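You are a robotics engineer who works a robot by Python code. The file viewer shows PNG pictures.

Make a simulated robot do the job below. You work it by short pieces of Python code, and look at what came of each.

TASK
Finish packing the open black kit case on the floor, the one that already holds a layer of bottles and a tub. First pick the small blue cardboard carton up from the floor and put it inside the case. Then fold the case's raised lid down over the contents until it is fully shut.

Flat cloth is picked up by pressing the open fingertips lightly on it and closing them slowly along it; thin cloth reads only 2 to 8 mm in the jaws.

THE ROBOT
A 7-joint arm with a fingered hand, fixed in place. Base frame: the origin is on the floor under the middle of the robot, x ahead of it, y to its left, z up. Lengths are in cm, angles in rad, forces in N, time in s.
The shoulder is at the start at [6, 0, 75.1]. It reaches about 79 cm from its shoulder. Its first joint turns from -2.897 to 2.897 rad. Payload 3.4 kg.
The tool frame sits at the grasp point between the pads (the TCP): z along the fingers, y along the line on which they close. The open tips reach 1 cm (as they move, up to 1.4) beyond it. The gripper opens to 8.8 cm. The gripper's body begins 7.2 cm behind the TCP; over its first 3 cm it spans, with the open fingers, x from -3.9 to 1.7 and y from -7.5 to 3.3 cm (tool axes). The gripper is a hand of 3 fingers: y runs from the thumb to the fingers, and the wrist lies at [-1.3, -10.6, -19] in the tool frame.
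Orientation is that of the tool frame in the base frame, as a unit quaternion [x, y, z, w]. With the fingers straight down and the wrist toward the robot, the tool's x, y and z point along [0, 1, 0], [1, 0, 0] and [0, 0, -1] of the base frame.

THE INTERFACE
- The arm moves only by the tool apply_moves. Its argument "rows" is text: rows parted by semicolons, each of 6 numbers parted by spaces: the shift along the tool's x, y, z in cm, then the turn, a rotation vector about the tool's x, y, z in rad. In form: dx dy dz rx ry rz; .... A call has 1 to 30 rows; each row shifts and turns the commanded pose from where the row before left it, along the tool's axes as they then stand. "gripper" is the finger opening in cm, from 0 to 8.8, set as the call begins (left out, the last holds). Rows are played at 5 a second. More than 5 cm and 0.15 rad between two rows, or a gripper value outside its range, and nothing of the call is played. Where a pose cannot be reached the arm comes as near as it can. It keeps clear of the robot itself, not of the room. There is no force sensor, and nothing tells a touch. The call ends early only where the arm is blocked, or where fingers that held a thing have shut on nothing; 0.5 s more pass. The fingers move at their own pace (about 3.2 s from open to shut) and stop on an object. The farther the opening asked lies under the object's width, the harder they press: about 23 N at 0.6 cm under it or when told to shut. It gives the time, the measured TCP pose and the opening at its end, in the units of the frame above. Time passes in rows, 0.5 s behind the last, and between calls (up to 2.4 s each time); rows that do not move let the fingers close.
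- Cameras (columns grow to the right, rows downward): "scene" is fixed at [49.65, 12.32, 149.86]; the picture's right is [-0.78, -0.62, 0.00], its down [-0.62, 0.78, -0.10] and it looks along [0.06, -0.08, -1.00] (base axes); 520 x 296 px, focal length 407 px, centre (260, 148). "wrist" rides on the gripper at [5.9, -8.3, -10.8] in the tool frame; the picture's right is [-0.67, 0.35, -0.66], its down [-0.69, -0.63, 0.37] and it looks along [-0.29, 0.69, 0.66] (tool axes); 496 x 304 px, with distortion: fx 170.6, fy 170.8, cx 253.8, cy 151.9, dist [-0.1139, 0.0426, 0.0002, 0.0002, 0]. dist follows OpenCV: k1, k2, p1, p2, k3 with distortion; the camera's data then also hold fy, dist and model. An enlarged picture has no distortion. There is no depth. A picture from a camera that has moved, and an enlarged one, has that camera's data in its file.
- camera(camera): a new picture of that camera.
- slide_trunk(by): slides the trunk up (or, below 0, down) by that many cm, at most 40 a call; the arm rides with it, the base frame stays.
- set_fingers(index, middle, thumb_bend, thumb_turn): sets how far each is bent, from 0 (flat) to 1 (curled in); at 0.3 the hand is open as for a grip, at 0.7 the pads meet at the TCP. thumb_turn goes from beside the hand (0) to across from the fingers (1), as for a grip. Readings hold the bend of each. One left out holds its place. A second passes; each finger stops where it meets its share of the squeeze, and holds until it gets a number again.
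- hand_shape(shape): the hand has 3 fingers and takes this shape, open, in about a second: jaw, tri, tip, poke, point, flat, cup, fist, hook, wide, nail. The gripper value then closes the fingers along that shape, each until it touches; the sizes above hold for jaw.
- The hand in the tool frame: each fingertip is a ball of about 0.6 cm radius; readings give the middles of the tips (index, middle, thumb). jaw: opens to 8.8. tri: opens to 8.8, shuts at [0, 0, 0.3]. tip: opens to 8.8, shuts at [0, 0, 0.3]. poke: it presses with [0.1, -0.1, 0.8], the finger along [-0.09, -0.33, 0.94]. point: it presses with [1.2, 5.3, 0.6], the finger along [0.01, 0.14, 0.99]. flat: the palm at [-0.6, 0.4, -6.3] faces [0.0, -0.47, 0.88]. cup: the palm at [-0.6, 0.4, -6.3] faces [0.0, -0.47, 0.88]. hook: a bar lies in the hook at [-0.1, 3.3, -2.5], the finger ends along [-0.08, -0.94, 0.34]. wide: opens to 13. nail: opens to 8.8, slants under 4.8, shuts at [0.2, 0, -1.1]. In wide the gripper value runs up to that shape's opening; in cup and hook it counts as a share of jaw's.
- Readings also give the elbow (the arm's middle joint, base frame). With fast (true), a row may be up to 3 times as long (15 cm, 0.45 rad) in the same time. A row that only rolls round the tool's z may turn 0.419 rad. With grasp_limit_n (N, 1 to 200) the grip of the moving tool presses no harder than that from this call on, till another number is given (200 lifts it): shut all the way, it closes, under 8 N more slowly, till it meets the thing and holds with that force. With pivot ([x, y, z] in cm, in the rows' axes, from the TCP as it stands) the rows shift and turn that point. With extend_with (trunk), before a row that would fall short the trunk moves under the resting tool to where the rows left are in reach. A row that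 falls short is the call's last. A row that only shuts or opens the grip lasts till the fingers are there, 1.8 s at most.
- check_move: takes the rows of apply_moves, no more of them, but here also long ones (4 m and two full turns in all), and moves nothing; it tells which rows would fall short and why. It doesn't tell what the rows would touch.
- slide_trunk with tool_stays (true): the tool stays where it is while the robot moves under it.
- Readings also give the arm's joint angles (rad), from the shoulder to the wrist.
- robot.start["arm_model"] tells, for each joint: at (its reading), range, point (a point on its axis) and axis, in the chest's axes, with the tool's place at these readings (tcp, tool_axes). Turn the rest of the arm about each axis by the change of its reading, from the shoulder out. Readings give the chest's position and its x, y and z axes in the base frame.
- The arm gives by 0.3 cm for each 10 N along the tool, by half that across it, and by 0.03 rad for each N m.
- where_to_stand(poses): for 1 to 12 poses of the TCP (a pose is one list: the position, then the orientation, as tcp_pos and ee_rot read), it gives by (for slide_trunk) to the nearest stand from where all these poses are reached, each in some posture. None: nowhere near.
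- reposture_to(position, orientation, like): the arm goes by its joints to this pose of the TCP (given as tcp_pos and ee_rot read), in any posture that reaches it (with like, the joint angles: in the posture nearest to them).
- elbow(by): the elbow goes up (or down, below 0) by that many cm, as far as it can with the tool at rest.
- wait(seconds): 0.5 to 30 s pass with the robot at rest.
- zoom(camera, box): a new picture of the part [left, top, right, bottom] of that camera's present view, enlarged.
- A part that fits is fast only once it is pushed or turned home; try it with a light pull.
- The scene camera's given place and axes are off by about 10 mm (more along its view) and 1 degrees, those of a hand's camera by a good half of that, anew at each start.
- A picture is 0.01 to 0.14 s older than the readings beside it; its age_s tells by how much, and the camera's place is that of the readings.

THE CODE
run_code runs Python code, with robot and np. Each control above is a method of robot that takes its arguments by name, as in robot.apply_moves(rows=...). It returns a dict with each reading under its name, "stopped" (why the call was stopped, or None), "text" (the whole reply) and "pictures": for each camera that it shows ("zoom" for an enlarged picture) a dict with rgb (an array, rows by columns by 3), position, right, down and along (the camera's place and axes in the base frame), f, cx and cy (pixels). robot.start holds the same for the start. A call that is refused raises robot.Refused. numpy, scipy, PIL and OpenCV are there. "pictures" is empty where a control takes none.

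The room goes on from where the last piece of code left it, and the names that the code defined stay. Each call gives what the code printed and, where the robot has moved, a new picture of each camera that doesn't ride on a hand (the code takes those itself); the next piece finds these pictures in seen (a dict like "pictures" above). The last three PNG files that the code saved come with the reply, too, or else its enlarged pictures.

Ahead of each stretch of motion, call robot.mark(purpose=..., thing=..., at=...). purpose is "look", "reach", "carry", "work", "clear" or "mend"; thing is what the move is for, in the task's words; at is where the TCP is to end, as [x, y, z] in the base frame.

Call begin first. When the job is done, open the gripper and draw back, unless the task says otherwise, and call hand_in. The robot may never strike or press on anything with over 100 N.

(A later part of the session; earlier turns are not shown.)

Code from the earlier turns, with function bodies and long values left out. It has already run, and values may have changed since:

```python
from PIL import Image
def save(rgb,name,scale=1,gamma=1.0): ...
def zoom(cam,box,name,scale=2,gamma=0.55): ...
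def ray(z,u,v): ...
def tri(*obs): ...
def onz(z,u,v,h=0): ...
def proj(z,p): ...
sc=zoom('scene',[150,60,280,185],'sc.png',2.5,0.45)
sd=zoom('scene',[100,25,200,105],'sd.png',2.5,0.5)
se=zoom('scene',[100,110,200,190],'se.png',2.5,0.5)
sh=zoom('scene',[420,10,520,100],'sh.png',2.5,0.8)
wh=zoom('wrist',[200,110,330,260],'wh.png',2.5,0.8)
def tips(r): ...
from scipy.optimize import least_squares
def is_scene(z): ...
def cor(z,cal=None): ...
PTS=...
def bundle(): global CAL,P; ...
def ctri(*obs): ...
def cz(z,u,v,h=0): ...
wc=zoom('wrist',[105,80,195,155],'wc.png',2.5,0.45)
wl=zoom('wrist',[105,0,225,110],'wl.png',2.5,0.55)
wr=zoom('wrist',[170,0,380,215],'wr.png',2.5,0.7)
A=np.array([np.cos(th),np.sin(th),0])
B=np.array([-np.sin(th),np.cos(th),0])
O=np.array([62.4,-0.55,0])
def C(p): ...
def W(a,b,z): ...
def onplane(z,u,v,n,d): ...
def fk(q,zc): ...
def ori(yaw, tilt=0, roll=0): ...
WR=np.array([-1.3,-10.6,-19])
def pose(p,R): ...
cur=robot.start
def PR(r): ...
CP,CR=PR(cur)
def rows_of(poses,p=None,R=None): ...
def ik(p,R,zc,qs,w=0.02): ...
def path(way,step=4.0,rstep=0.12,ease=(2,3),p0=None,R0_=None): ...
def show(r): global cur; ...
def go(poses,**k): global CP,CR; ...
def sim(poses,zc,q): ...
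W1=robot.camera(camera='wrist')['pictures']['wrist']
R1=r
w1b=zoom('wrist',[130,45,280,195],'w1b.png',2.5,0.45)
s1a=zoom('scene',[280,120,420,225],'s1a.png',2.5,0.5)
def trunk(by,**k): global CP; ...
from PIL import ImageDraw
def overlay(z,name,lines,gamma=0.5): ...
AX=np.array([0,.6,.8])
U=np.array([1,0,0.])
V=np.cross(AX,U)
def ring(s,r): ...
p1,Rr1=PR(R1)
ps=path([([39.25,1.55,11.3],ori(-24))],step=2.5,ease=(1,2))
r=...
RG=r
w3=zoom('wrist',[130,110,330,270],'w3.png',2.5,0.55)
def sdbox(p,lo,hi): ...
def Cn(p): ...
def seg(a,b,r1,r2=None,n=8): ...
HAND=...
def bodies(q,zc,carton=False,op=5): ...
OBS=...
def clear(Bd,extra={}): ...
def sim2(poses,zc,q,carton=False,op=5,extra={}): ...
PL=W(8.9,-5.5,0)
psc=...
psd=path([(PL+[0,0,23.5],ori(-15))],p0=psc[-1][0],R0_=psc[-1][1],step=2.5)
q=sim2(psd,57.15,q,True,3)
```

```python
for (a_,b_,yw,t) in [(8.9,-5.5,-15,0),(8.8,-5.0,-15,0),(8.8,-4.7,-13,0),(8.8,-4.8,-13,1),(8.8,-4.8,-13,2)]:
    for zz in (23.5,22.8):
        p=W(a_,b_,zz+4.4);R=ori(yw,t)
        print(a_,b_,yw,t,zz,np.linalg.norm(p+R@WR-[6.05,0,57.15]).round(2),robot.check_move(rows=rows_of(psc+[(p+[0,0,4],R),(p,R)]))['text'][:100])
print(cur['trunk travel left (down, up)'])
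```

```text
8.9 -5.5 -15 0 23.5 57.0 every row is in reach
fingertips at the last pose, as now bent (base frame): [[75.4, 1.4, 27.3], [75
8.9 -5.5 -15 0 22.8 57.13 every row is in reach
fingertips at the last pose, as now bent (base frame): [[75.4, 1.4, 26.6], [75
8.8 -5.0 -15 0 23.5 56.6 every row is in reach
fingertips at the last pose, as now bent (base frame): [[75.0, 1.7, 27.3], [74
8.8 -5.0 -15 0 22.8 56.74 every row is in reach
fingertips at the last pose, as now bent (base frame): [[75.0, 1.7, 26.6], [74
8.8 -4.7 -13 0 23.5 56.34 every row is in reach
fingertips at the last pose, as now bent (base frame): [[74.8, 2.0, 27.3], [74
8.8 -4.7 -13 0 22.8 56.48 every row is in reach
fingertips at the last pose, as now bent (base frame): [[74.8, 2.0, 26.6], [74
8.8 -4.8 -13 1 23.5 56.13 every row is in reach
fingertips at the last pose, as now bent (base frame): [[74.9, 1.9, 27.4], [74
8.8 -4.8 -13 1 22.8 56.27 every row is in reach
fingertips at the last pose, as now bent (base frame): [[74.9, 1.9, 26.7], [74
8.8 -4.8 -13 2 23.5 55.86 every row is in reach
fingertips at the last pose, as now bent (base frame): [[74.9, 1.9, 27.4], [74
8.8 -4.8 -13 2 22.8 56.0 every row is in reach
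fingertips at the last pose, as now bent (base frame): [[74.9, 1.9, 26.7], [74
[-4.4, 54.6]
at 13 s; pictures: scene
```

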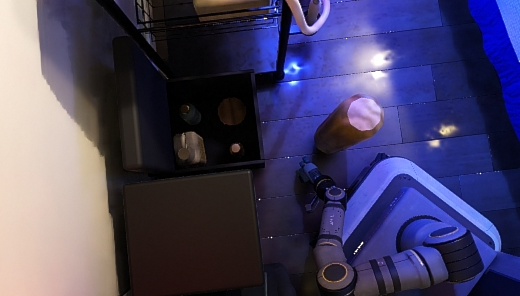

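```python
PL=W(8.8,-5.1,0)
robot.mark(purpose='carry',thing='small blue cardboard carton',at=[round(float(PL[0]),1),round(float(PL[1]),1),23.5])
psc=path([([39.6,1.5,17],ori(-24)),([45.5,0.5,33],ori(-22)),([51,-1.2,46.5],ori(-18)),([59,-2.5,49.5],ori(-14)),(PL+[-2.5,-1.2,48.8],ori(-14)),(PL+[0,0,44],ori(-14)),(PL+[0,0,38],ori(-14))],step=3.6,ease=(3,3))
r=go(psc);R4=r
w4=zoom('wrist',[100,70,330,290],'w4.png',2.5,0.45)
s4=zoom('scene',[150,60,340,200],'s4.png',2.5,0.5)
```

```text
stopped None t 18.1 tcp [72.37, 1.92, 37.78] case [ 8.84 -5.23 37.78] w 4.36 q [-0.147, 1.199, -0.239, 0.71, -0.002, 0.635, 0.374] elbow [31.14, 2.8, 63.46] chest [0.04, -0.08, 56.96] err [ 0.12 -0.06 -0.22] [ 0.001  0.006 -0.001] tips [[0.5, 2.91, 0.35], [-1.02, 2.85, 0.36], [-0.05, -2.82, 0.26]] bend [0.49, 0.49, 0.51, 1.0]
w4.png (305, 496, 3) {'position': array([65.84,  9.63, 48.55]), 'f': 219.9, 'cx': 302.3, 'cy': 114.0}
s4.png (296, 520, 3) {'position': array([ 49.65,  12.32, 149.86]), 'f': 859.7, 'cx': 291.7, 'cy': 186.1}
at 18 s; pictures: scene, w4.png, s4.png
```

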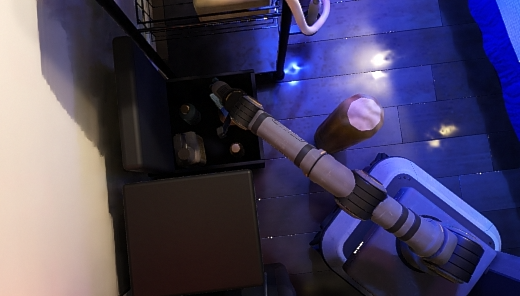

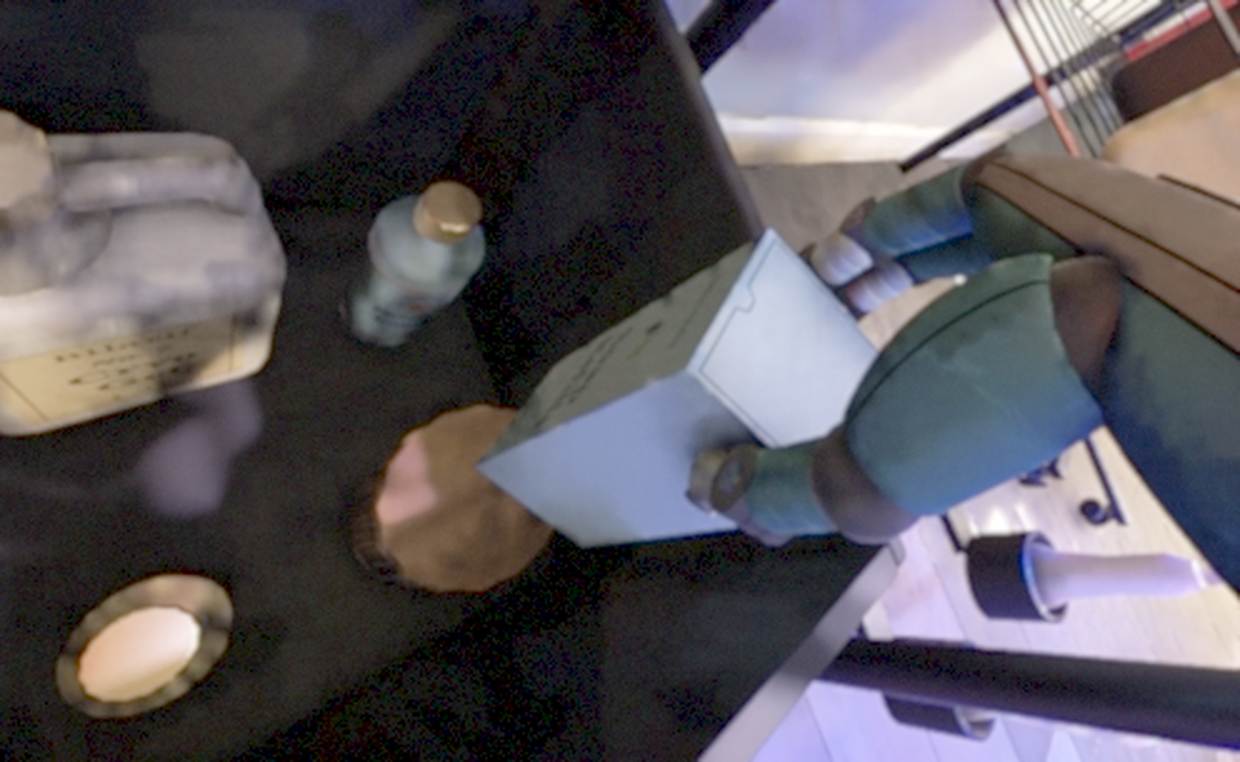

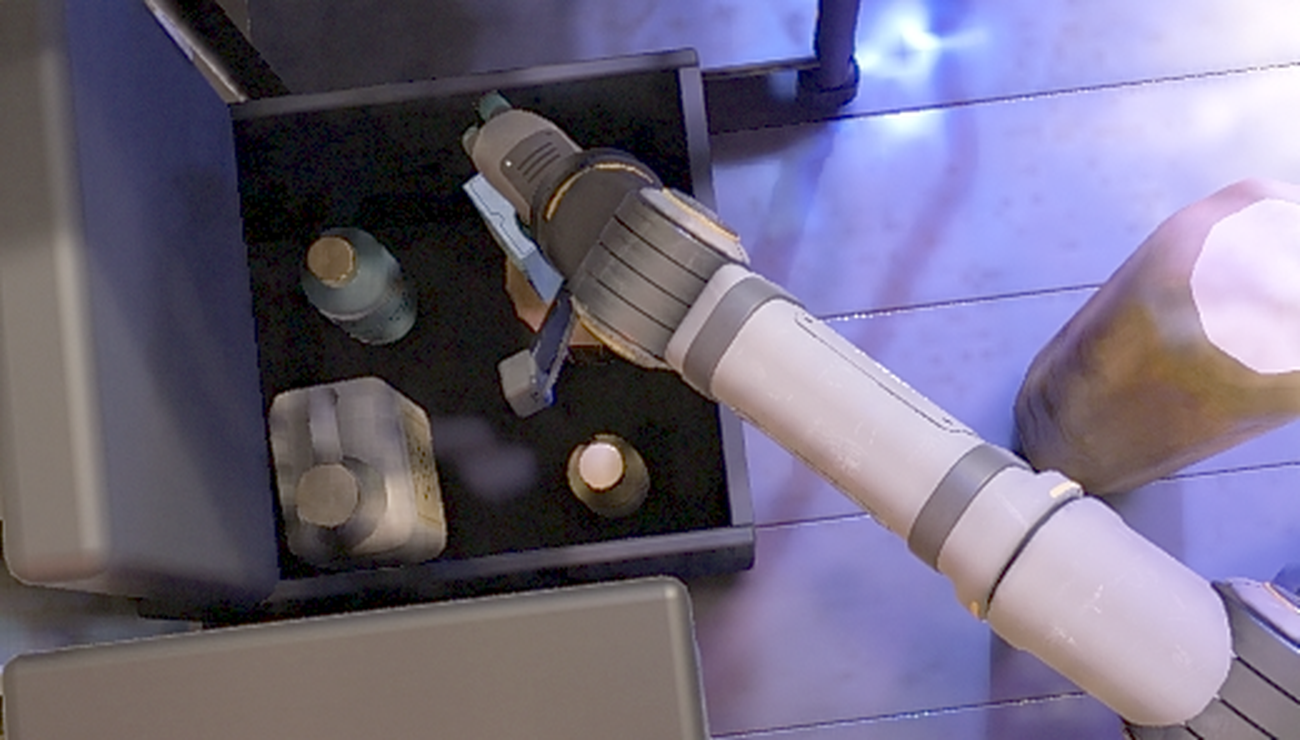

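```python
def nrm(z,u,v): s=z['scale']; return np.array([((u+.5)/s-.5-z['cx'])/z['f'],((v+.5)/s-.5-z['cy'])/z['f']])
for a_,b_ in [((754,119),(771,228)),((638,313),(687,369)),((353,443),(477,466)),((497,556),(583,547))]:
    print(nrm(w3,*a_).round(3),nrm(w4,*b_).round(3))
w4b=zoom('wrist',[125,165,215,245],'w4b.png',2.5,0.45)
w4c=zoom('wrist',[0,0,496,304],'w4c.png',2.5,0.45)
def circ(c,r): return [np.array(c)+r*np.array([np.cos(t),np.sin(t),0]) for t in np.linspace(0,2*np.pi,49)]
rim=[W(.5,12.7,33.4),W(.5,-12.7,33.4),W(25.5,-12.7,33.4),W(25.5,12.7,33.4)]
overlay(w4,'o.png',[('lime',circ(W(8.5,-6,12.4),4.92)),('red',[W(.5,2,33.4)]+rim[1:]),('red',[P['blue']])],0.45)
```

```text
[ 0.022 -0.104] [ 0.026 -0.105]
[-0.131  0.152] [-0.126  0.151]
[-0.507  0.324] [-0.508  0.328]
[-0.317  0.473] [-0.316  0.475]
w4b.png (305, 496, 3) {'position': array([65.84,  9.63, 48.55]), 'f': 598.9, 'cx': 559.9, 'cy': -46.1}
w4c.png (305, 496, 3) {'position': array([65.84,  9.63, 48.55]), 'f': 159.8, 'cx': 252.1, 'cy': 152.5}
at 18 s; pictures: w4b.png, w4c.png, o.png
```

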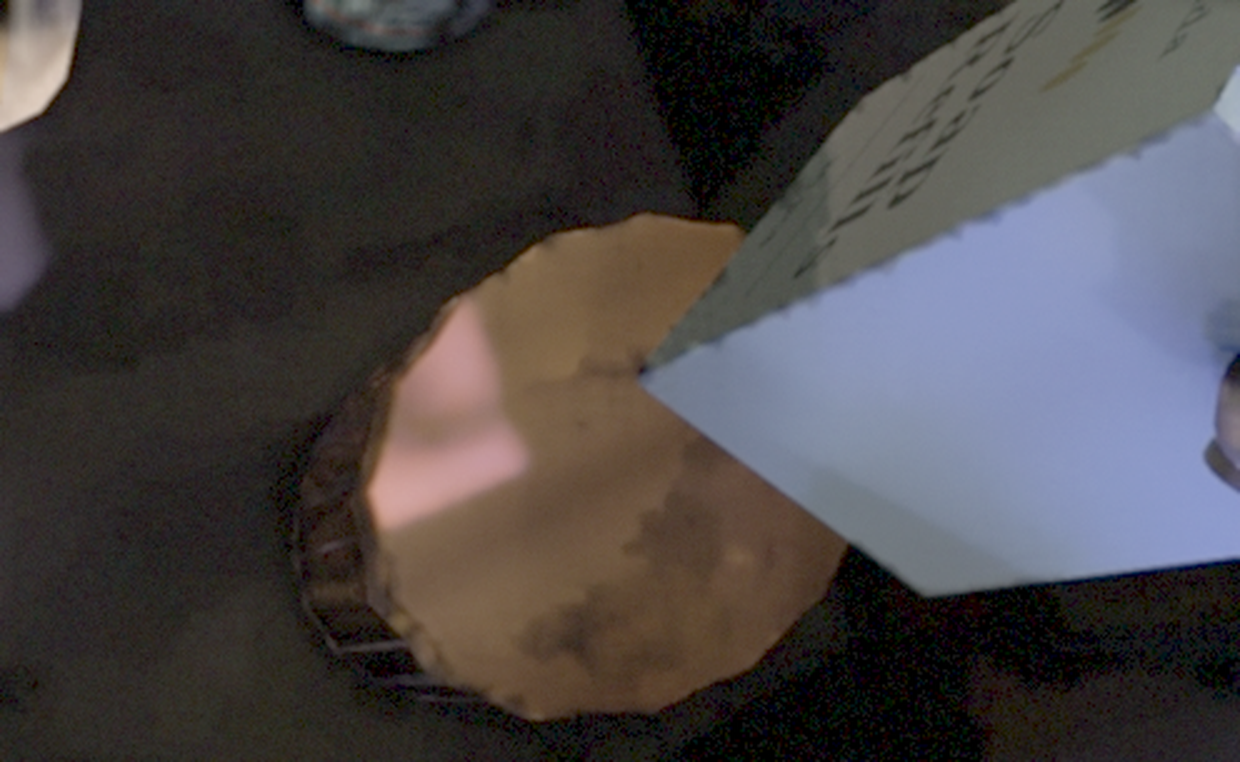

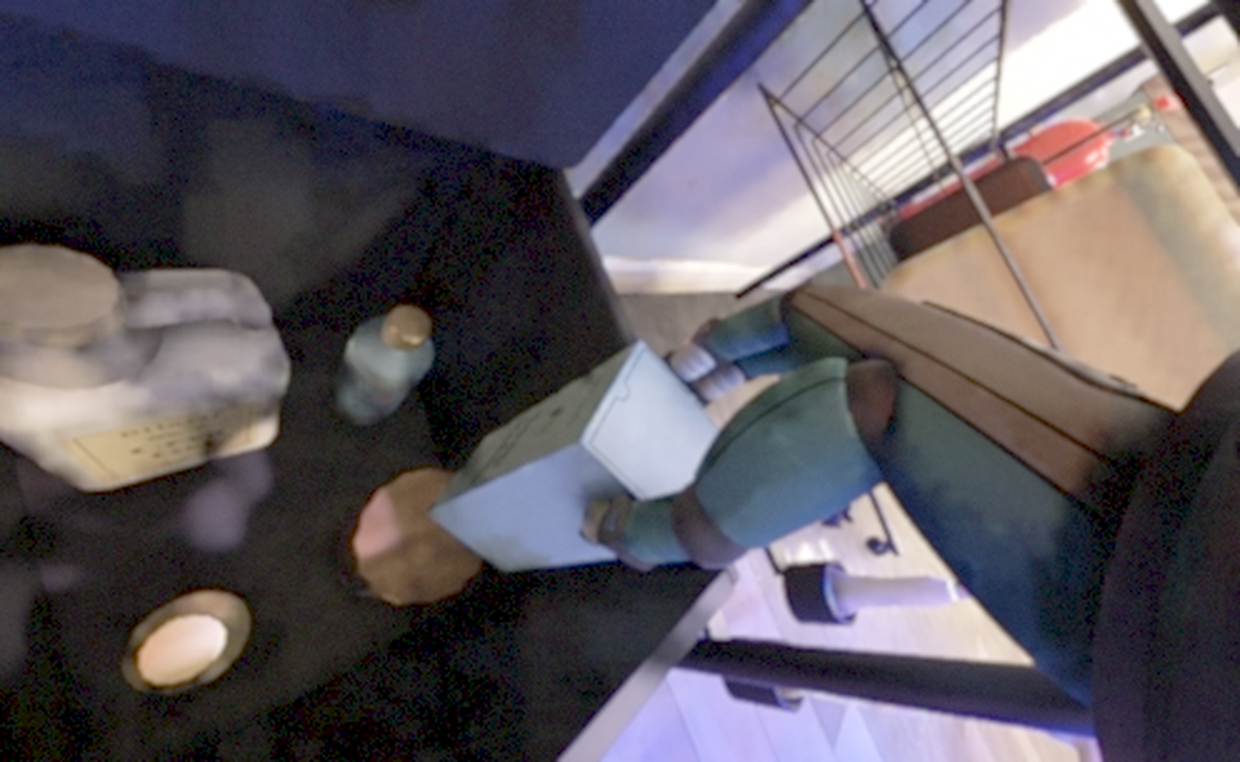

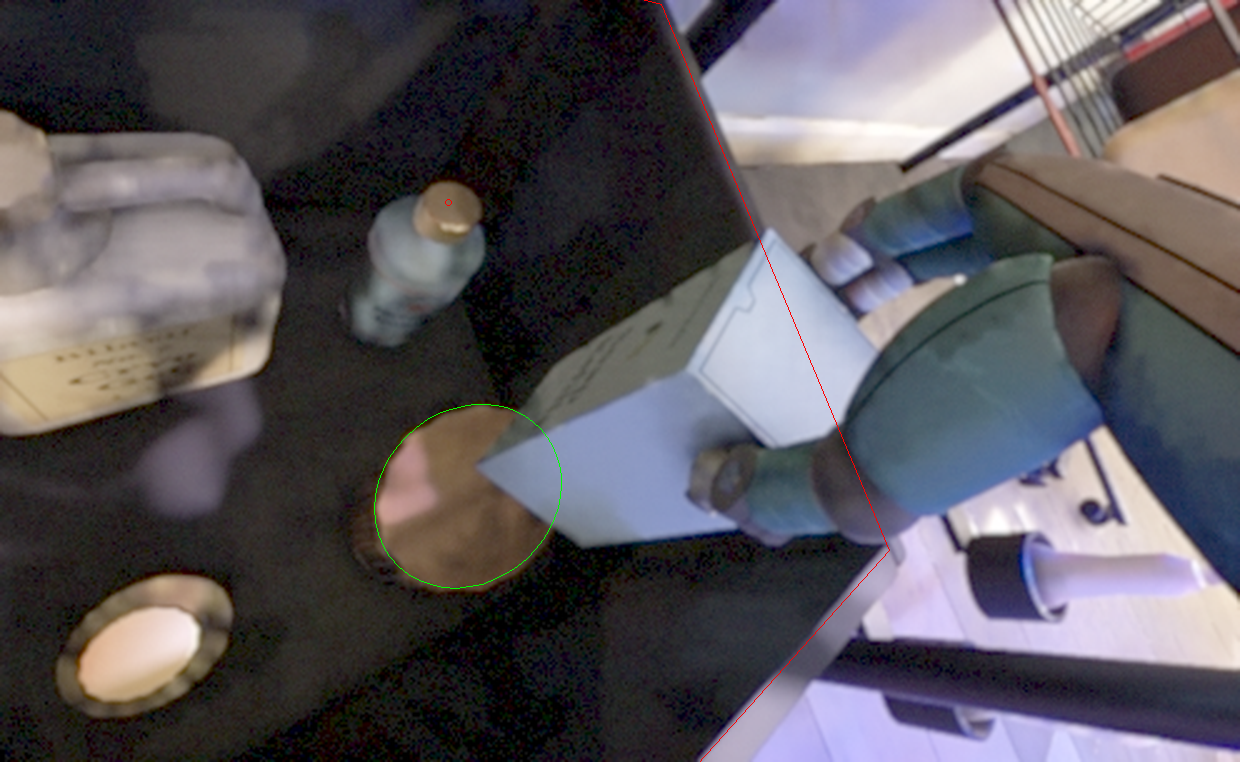

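```python
PTS['blue'][0].append((w4,452,205,2)); PTS['FRi'][0].append((w4,886,545,2)); PTS['lidBR'][0].append((w4c,567,168,3))
bundle()
for n in ('FLi','FRi','blue','lidBR','cab','vase'): print(n,C(P[n]))
edge=[(w4b,u,v) for u,v in [(645,213),(735,224),(545,238),(455,298),(395,385),(367,490),(378,590),(440,680),(535,719),(655,712),(750,668),(828,587)]]+[(wc,683,599),(wc,612,625),(wc,765,632),(w1b,630,458),(w1b,583,488),(w1b,685,488)]+[(sc,666,308),(sc,835,300),(sc,755,389),(sc,748,219)]
def res(x):
    out=[]
    for z,u,v in edge:
        o,d=ray(cor(z),u,v);p=o+d*(x[2]-o[2])/d[2];out.append(np.linalg.norm(p[:2]-x[:2])-x[3])
    return out
o=least_squares(res,[72,1,12,5]);print(C(o.x[:3]),o.x[3],np.round(o.fun,2)); TUB=o.x
```

```text
cal [ 2.573e-01  2.174e+00 -4.047e-01 -6.800e-03 -1.130e-02 -8.000e-04
 -2.650e-01  4.033e-01  4.013e-01  3.400e-03 -3.000e-03 -7.500e-03] cost 19.882087510051246
known [ 5.5 -1.4]
known [ 3.5 -0.7]
known [-10.1  -2.5]
known [ 1.  -4.3]
known [ 3.8 -5.1]
known [ -1.4 -20.3]
j1 [ 27.74 -40.02  -0.  ] [[0.1, -0.2], [-0.2, -0.1]]
j1b [ 18.09 -30.21  -0.  ] [[1.0, 1.4], [0.5, -0.5]]
j2 [ 27.36 -60.65  -0.  ] [[0.8, 1.1], [3.9, -1.8]]
j3 [ 32.88 -75.33   0.  ] [[-0.2, -0.0], [0.2, 1.3]]
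c1 [42.45  2.79 12.48] [[-0.0, -0.9], [-1.7, -1.2], [0.9, 1.1], [-0.9, -0.3]]
c2 [40.43 -1.81 12.63] [[0.2, -0.1], [-1.6, -0.7], [1.8, 1.0], [-1.2, -0.7]]
c3 [35.81  0.19 12.48] [[1.8, 0.2], [-1.0, -1.7], [1.4, 1.3], [-1.7, -2.3]]
c4 [37.84  4.82 12.42] [[-0.3, 0.6], [-0.5, -0.6], [1.7, 1.1], [-0.6, -0.1]]
vase [ 39.87 -14.7   52.49] [[-0.1, 1.5], [3.8, 0.5]]
FLi [53.71  8.78 33.12] [[-0.0, -0.7], [-0.7, -1.3], [-0.0, 0.2]]
FRi [71.8  -9.16 33.28] [[-0.4, 1.4], [2.4, 1.7], [0.1, -0.1]]
jug [74.07 21.81 23.14] [[0.4, -0.3], [2.3, 0.4], [-2.9, -1.5]]
blue [84.34 10.69 18.41] [[-0.6, 1.7], [0.9, 1.5], [2.6, 1.7], [-0.9, -0.8]]
cab [52.51 13.54 64.04] [[0.3, 1.7], [0.9, -0.0]]
FLb [5.236e+01 8.770e+00 1.000e-02] [[1.4, -2.7], [-0.1, 1.6], [-8.6, -0.9], [-0.5, 2.1]]
lidBR [89.83  8.19 33.92] [[-4.5, 10.8], [0.1, -2.2], [2.0, 3.8], [1.7, 0.9]]
c4b [3.794e+01 4.700e+00 1.000e-02] [[-3.1, 1.6], [-0.7, -2.0], [-2.6, 3.7]]
FLi [ 0.35 12.75 33.12]
FRi [  0.67 -12.73  33.28]
blue [23.52 -7.36 18.41]
lidBR [ 25.69 -12.99  33.92]
cab [ 2.82 16.98 64.04]
vase [-25.99   5.7   52.49]
[ 8.32 -5.94 12.66] 4.96469739696136 [-0.04  0.01 -0.08 -0.08 -0.13 -0.12 -0.02  0.06  0.03  0.02  0.06  0.04
 -0.01 -0.06 -0.11  0.29  0.33 -0.11  0.04 -0.17 -0.07  0.12]
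at 18 s; pictures: none, as the robot has not moved
```

```python
print(cur['trunk travel left (down, up)'])
r=trunk(max(-4.2,cur['trunk travel left (down, up)'][0]+0.05))
err=np.array(r['tcp_pos'])-CP
tgt=W(8.75,-5.3,23.6)-err
psd=path([(tgt,ori(-14))],step=2.2,ease=(1,4))
q=sim2(psd[-3:],r['chest position'][2],r['joint angles'],True,3)
c=robot.check_move(rows=rows_of(psd))['text'];print(c)
if c.startswith('every'):
    r=go(psd);R5=r
    w5=zoom('wrist',[100,70,330,290],'w5.png',2.5,0.45)
    overlay(w5,'o.png',[('lime',circ(TUB[:3],TUB[3]))],0.45)
    s5=zoom('scene',[150,60,300,185],'s5.png',2.5,0.5)
```

```text
[-4.4, 54.6]
stopped None t 19.1 tcp [72.41, 1.94, 33.66] case [ 8.88 -5.24 33.66] w 4.36 q [-0.14, 1.199, -0.218, 0.71, -0.028, 0.634, 0.384] elbow [31.09, 2.99, 59.41] chest [0.01, 0.07, 52.82] err [ 0.16 -0.04 -0.2 ] [-0.001  0.004 -0.001] tips [[0.5, 2.91, 0.35], [-1.02, 2.85, 0.36], [-0.05, -2.82, 0.26]] bend [0.49, 0.49, 0.51, 1.0]
[ 8.7 -5.2 24.9] [-0.14  1.39 -0.23  0.64 -0.03  0.51  0.43] 0.0 el [32.  3. 54.] ['1.9 flange-front', '2.4 palm-front', '2.9 fing-right']
[ 8.7 -5.2 24.2] [-0.14  1.42 -0.23  0.62 -0.03  0.51  0.44] 0.0 el [32.  3. 54.] ['1.4 flange-front', '2.2 palm-front', '2.9 fing-right']
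[ 8.7 -5.2 23.8] [-0.13  1.43 -0.23  0.61 -0.03  0.51  0.44] 0.0 el [32.  3. 53.] ['1.2 flange-front', '2.1 palm-front', '2.9 fing-right']
every row is in reach
fingertips at the last pose, as now bent (base frame): [[75.2, 1.4, 23.2], [74.9, 0.0, 23.2], [69.6, 2.3, 23.2]]
stopped None t 21.3 tcp [72.26, 1.81, 23.57] case [ 8.69 -5.23 23.57] w 4.36 q [-0.124, 1.47, -0.232, 0.541, -0.031, 0.538, 0.436] elbow [31.95, 2.37, 52.57] chest [0.01, 0.07, 52.85] err [ 0.06 -0.03 -0.23] [-0.001  0.004 -0.001] tips [[0.5, 2.91, 0.35], [-1.02, 2.85, 0.36], [-0.05, -2.82, 0.26]] bend [0.49, 0.49, 0.51, 1.0]
w5.png (305, 496, 3) {'position': array([65.84,  9.54, 34.43]), 'f': 219.9, 'cx': 302.3, 'cy': 114.0}
s5.png (296, 520, 3) {'position': array([ 49.65,  12.32, 149.86]), 'f': 962.9, 'cx': 342.9, 'cy': 208.4}
at 21 s; pictures: scene, w5.png, o.png, s5.png
```

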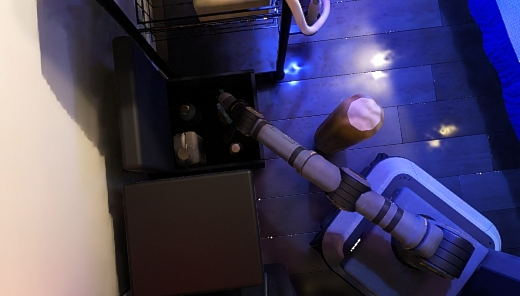

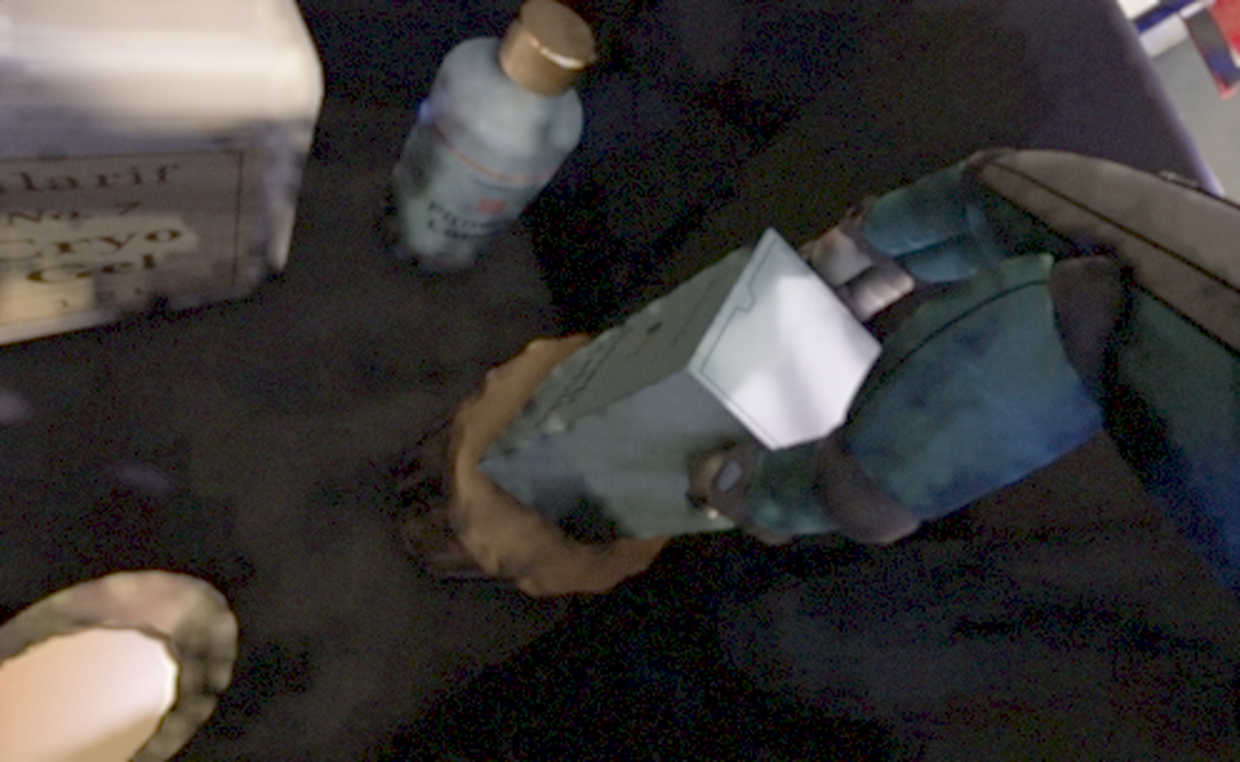

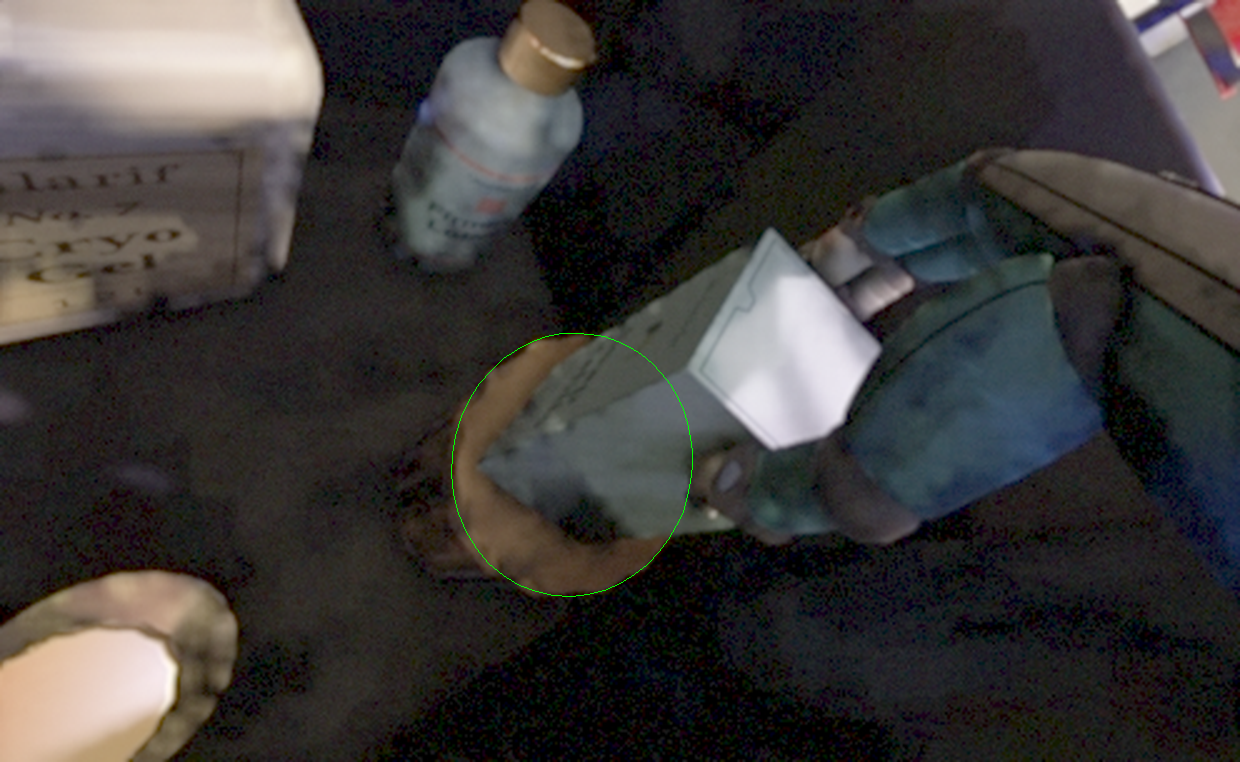

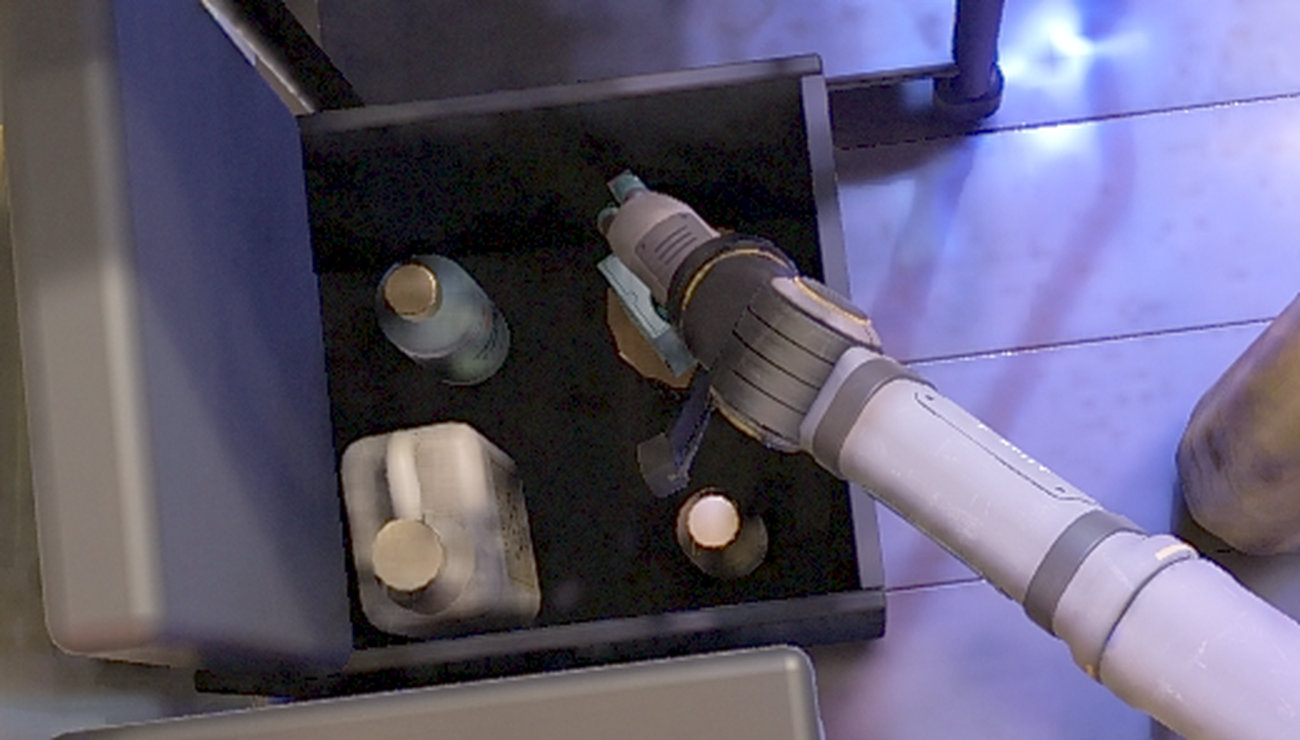

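```python
w5b=zoom('wrist',[150,150,240,245],'w5b.png',2.5,0.45)
overlay(w5b,'o.png',[('lime',circ(TUB[:3],TUB[3]))],0.45)
```

```text
w5b.png (305, 496, 3) {'position': array([65.84,  9.54, 34.43]), 'f': 515.6, 'cx': 436.0, 'cy': 5.9}
at 21 s; pictures: w5b.png, o.png
```

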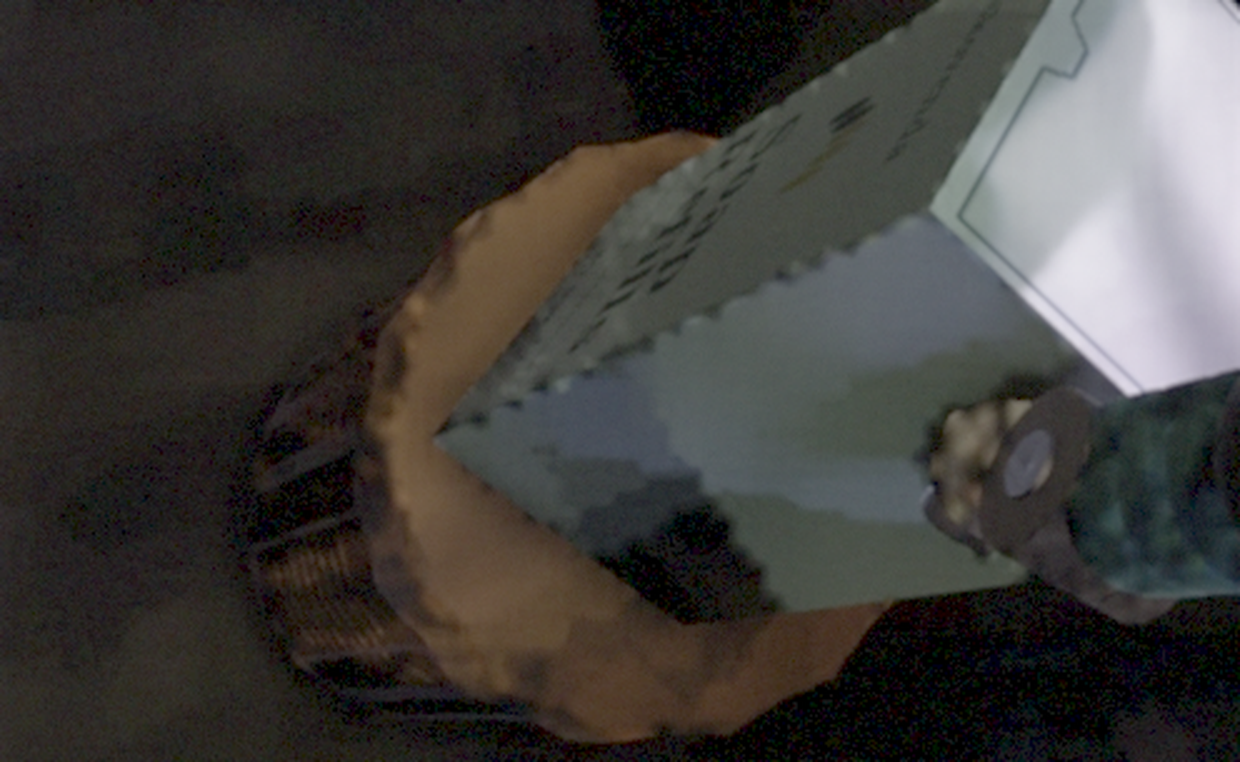

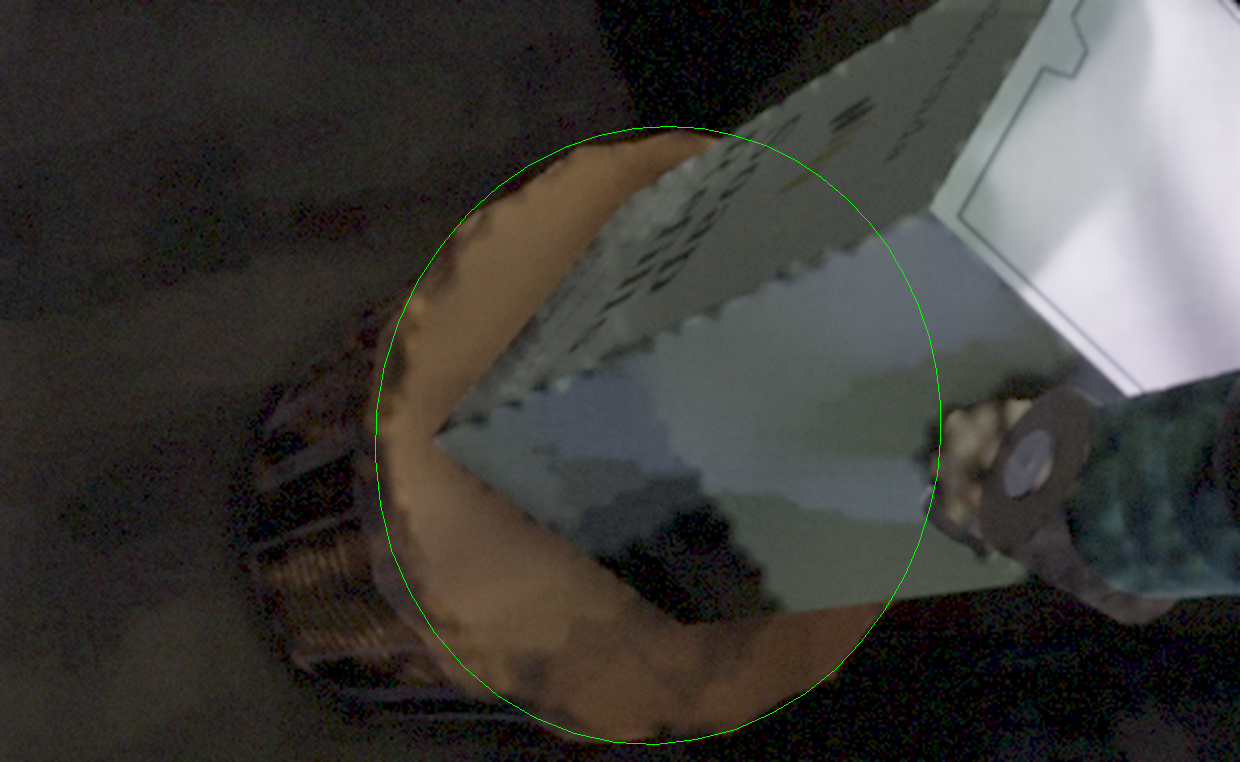

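```python
for a_,b_ in [((645,213),(577,147)),((735,224),(680,131)),((545,238),(465,217)),((750,668),(735,735)),((828,587),(838,678))]:
    print(ctri((w4b,*a_),(w5b,*b_)))
edge+=[(w5b,u,v) for u,v in [(577,147),(680,131),(465,217),(735,735),(838,678),(622,742),(408,305),(378,420)]]
o=least_squares(res,[72,1,12,5]);print(C(o.x[:3]),o.x[3],np.round(o.fun,2)); TUB=o.x
print(nrm(w5b,433,438),nrm(w4b,638,380),nrm(w5b,928,209),nrm(w4b,1214,107))
```

```text
(array([80.1,  2.1,  2.8]), array([0.56, 0.56]))
(array([79.4,  1. ,  7.4]), array([0.78, 0.78]))
(array([81.3,  2.4, -7.6]), array([0.17, 0.17]))
(array([69.7, -5.9,  3.9]), array([0.55, 0.55]))
(array([70.9, -5.3,  8.6]), array([0.87, 0.87]))
[ 8.3  -5.93 12.72] 4.958797336437018 [-0.02  0.03 -0.06 -0.06 -0.11 -0.11 -0.03  0.05  0.01 -0.01  0.03  0.02
 -0.01 -0.06 -0.11  0.29  0.35 -0.12  0.06 -0.19 -0.07  0.12 -0.05 -0.07
  0.02  0.04  0.11 -0.04 -0.01 -0.01]
[-0.51027929  0.32777347] [-0.50926699  0.33027217] [-0.12626067  0.15011637] [-0.1245617   0.14793789]
at 21 s; pictures: none, as the robot has not moved
```

```python
for a_,b_ in [((545,238),(577,147)),((645,213),(680,131)),((455,298),(465,217)),((655,712),(735,735)),((750,668),(838,678))]:
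    print(ctri((w4b,*a_),(w5b,*b_)))
def az(z,u,v):
    o,d=ray(cor(z),u,v);o=Cn(o);d=np.array([d@A,d[2]]);return o[[0,2]],d/np.linalg.norm(d)
def x2(*obs):
    M=np.zeros((2,2));b=np.zeros(2)
    for ob in obs:
        o,d=az(*ob);m=np.eye(2)-np.outer(d,d);M+=m;b+=m@o
    return np.linalg.solve(M,b).round(2)
print('top back sil',x2((sd,303,190),(wl,940,308)),x2((se,396,490),(wl,420,14)))
print('top front hi',x2((sd,490,560),(wl,640,190)),x2((se,550,480),(wl,400,63)))
print('bottom edge',x2((sd,803,600),(wl,600,662),(w1b,700,118),(w4c,400,120)),x2((se,870,400),(wl,400,613),(w4c,20,15)))
for h in (67,68,69): print(h,C(cz(sd,303,190,h)),C(cz(sd,500,200,h)),C(cz(sd,420,100,h)),C(cz(se,396,490,h)),C(cz(se,585,490,h)),C(cz(se,450,560,h)))
print('right face edge', [onplane(z,u,v,B,-13.2) for z,u,v in [(wl,955,390),(wl,860,525),(wl,760,670),(w4c,715,5),(w4c,590,150),(w1b,1005,3),(w1b,860,150)]])
print('left outer edge',[onplane(se,u,v,B,13.6) for u,v in [(450,561),(540,572),(628,583)]])
print('case back',C(cz(se,630,590,33.2)),'wall',C(cz(wc,160,305)),C(cz(sd,705,200)),C(cz(w4,800,165)))
print('baseboard top',x2((wc,190,185),(sd,640,100),(w4,800,120)))
print('socket',ctri((wl,1175,477),(W1,851,66)),C(ctri((wl,1175,477),(W1,851,66))[0]))
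print('trolley post back',C(ctri((sd,545,55),(wl,955,525),(W1,783,75))[0]),'front',C(cz(sc,1025,100,3)))
print('trolley top edge',[onplane(wr,u,v,B,-17.5) for u,v in [(512,50),(625,435)]])
print('cab top',C(cz(se,420,682,64.2)),C(cz(se,1290,577,64.2)),C(cz(sc,875,680,64.2)))
```

```text
(array([75.5,  4.9, 13. ]), array([0., 0.]))
(array([76.9,  3.3, 12.5]), array([0.01, 0.01]))
(array([74.1,  5.6, 11.5]), array([0.03, 0.03]))
(array([68.1, -1.3, 13. ]), array([0.02, 0.02]))
(array([69.3, -2.7, 13.2]), array([0.01, 0.01]))
top back sil [28.26 68.47] [27.93 68.42]
top front hi [24.78 68.2 ] [24.65 68.14]
bottom edge [25.4  33.96] [24.72 34.49]
67 [ 28.78 -12.23  67.  ] [ 24.32 -11.49  67.  ] [ 25.97 -14.09  67.  ] [28.42 12.8  67.  ] [24.25 13.12 67.  ] [27.35 14.42 67.  ]
68 [ 28.42 -11.88  68.  ] [ 23.96 -11.14  68.  ] [ 25.61 -13.6   68.  ] [28.07 12.87 68.  ] [23.96 13.26 68.  ] [26.99 14.48 68.  ]
69 [ 28.07 -11.39  69.  ] [ 23.68 -10.72  69.  ] [ 25.32 -13.18  69.  ] [27.71 12.93 69.  ] [23.61 13.32 69.  ] [26.64 14.55 69.  ]
right face edge [array([ 24.36, -13.2 ,  66.9 ]), array([ 25.04, -13.2 ,  54.49]), array([ 25.77, -13.2 ,  37.12]), array([ 25.07, -13.2 ,  44.71]), array([ 25.5 , -13.2 ,  35.76]), array([ 25.63, -13.2 ,  48.8 ]), array([ 25.95, -13.2 ,  36.13])]
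left outer edge [array([31.2 , 13.6 , 55.31]), array([31.35, 13.6 , 47.52]), array([31.54, 13.6 , 38.45])]
case back [33.01 13.48 33.2 ] wall [34.19 16.39  0.  ] [ 35.57 -36.28  -0.  ] [ 35.58 -69.66   0.  ]
baseboard top [34.9 11.8]
socket (array([113.2,  -2.5,  62.2]), array([0.06, 0.06])) [ 34.87 -37.    62.2 ]
trolley post back [ 26.01 -19.04  56.7 ] front [ -9.2  -18.93   3.  ]
trolley top edge [array([ 32.18, -17.5 ,  82.5 ]), array([-12.32, -17.5 ,  82.55])]
cab top [29.09 16.91 64.2 ] [ 9.15 16.59 64.2 ] [ 2.07 17.8  64.2 ]
at 21 s; pictures: none, as the robot has not moved
```

```python
p00,R00=PR(robot.start)
def tl(p,r=robot.start):
    pp,RR=PR(r); return (RR.T@(np.array(p)-pp)).round(2)
def ontoolx(z,r,u,v,x):
    pp,RR=PR(r);o,d=ray(cor(z),u,v);o=RR.T@(o-pp);d=RR.T@d;return (o+d*(x-o[0])/d[0]).round(2)
print('idx DIP',tl(ctri((sh,636,325),(wh,645,137))[0]),'PIP',tl(ctri((sh,718,322),(wh,712,102))[0]),'MCP',tl(ctri((sh,915,268),(wh,915,50))[0]),'th IP',tl(ctri((sh,1105,628),(wh,487,562))[0]),'th MCP',tl(ctri((sh,1155,530),(wh,715,490))[0]),'th CMC',tl(ctri((sh,1225,420),(wh,1080,290))[0]))
print('mid',ontoolx(sh,robot.start,636,218,-.5),ontoolx(sh,robot.start,707,176,-.6),ontoolx(sh,robot.start,968,165,-1.6))
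print('idx',ontoolx(sh,robot.start,636,325,1.2),ontoolx(sh,robot.start,718,322,1.3),ontoolx(sh,robot.start,915,268,.6))
print('bend .49 idx DIP',ontoolx(w3,RG,806,152,1.2),'PIP',ontoolx(w3,RG,875,97,1.3),'th IP',ontoolx(w3,RG,697,461,.75))
print('bend .3 idx DIP',ontoolx(wh,robot.start,645,137,1.2),'PIP',ontoolx(wh,robot.start,712,102,1.3),'th IP',ontoolx(wh,robot.start,487,562,.75))
```

```text
idx DIP [ 1.08  4.3  -1.01] PIP [ 1.28  3.6  -3.11] MCP [ 0.89  2.31 -6.72] th IP [ 0.88 -4.6  -1.83] th MCP [ 0.39 -3.59 -4.32] th CMC [ 0.59 -2.39 -8.02]
mid [-0.5   5.4  -0.95] [-0.6   5.15 -3.02] [-1.6   2.46 -5.75]
idx [ 1.2   4.36 -1.33] [ 1.3   3.59 -3.1 ] [ 0.6   2.25 -6.37]
bend .49 idx DIP [ 1.2   3.22 -1.47] PIP [ 1.3   3.69 -3.18] th IP [ 0.75 -3.61 -1.8 ]
bend .3 idx DIP [ 1.2   4.07 -1.19] PIP [ 1.3   3.64 -3.04] th IP [ 0.75 -4.47 -1.61]
at 21 s; pictures: none, as the robot has not moved
```

```python
robot.mark(purpose='clear',thing='small blue cardboard carton',at=[72.3,1.8,46.6])
r=go([(CP,CR)],gripper=7.4)
w6=zoom('wrist',[100,70,330,290],'w6.png',2,0.45)
if r['width']>6.8:
    r=trunk(23);R7=r
    w7=zoom('wrist',[0,0,496,304],'w7.png',2.5,0.45)
    s7=zoom('scene',[100,25,300,190],'s7.png',2.5,0.5)
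```

```text
stopped None t 22.6 tcp [72.36, 1.82, 23.41] case [ 8.77 -5.29 23.41] w 7.49 q [-0.122, 1.471, -0.232, 0.538, -0.03, 0.538, 0.436] elbow [31.87, 2.47, 52.12] chest [-0.0, 0.07, 52.85] err [ 0.16 -0.02 -0.39] [-0.001  0.004 -0.001] tips [[0.52, 4.3, 0.29], [-1.02, 4.32, 0.42], [0.05, -4.44, 0.34]] bend [0.37, 0.36, 0.36, 0.98]
w6.png (305, 496, 3) {'position': array([65.84,  9.54, 34.38]), 'f': 219.9, 'cx': 302.3, 'cy': 114.0}
stopped None t 26.0 tcp [72.33, 1.79, 46.35] case [ 8.72 -5.29 46.35] w 7.55 q [-0.129, 1.47, -0.253, 0.545, -0.002, 0.534, 0.426] elbow [32.12, 2.49, 75.19] chest [-0.04, 0.05, 75.93] err [ 0.13 -0.05 -0.53] [-0.001  0.004  0.001] tips [[0.52, 4.3, 0.29], [-0.88, 4.24, 0.36], [0.05, -4.44, 0.34]] bend [0.37, 0.36, 0.35, 0.98]
w7.png (305, 496, 3) {'position': array([65.75,  9.51, 57.25]), 'f': 159.8, 'cx': 252.1, 'cy': 152.5}
s7.png (296, 520, 3) {'position': array([ 49.65,  12.32, 149.86]), 'f': 729.5, 'cx': 367.6, 'cy': 220.7}
at 26 s; pictures: scene, w6.png, w7.png, s7.png
```

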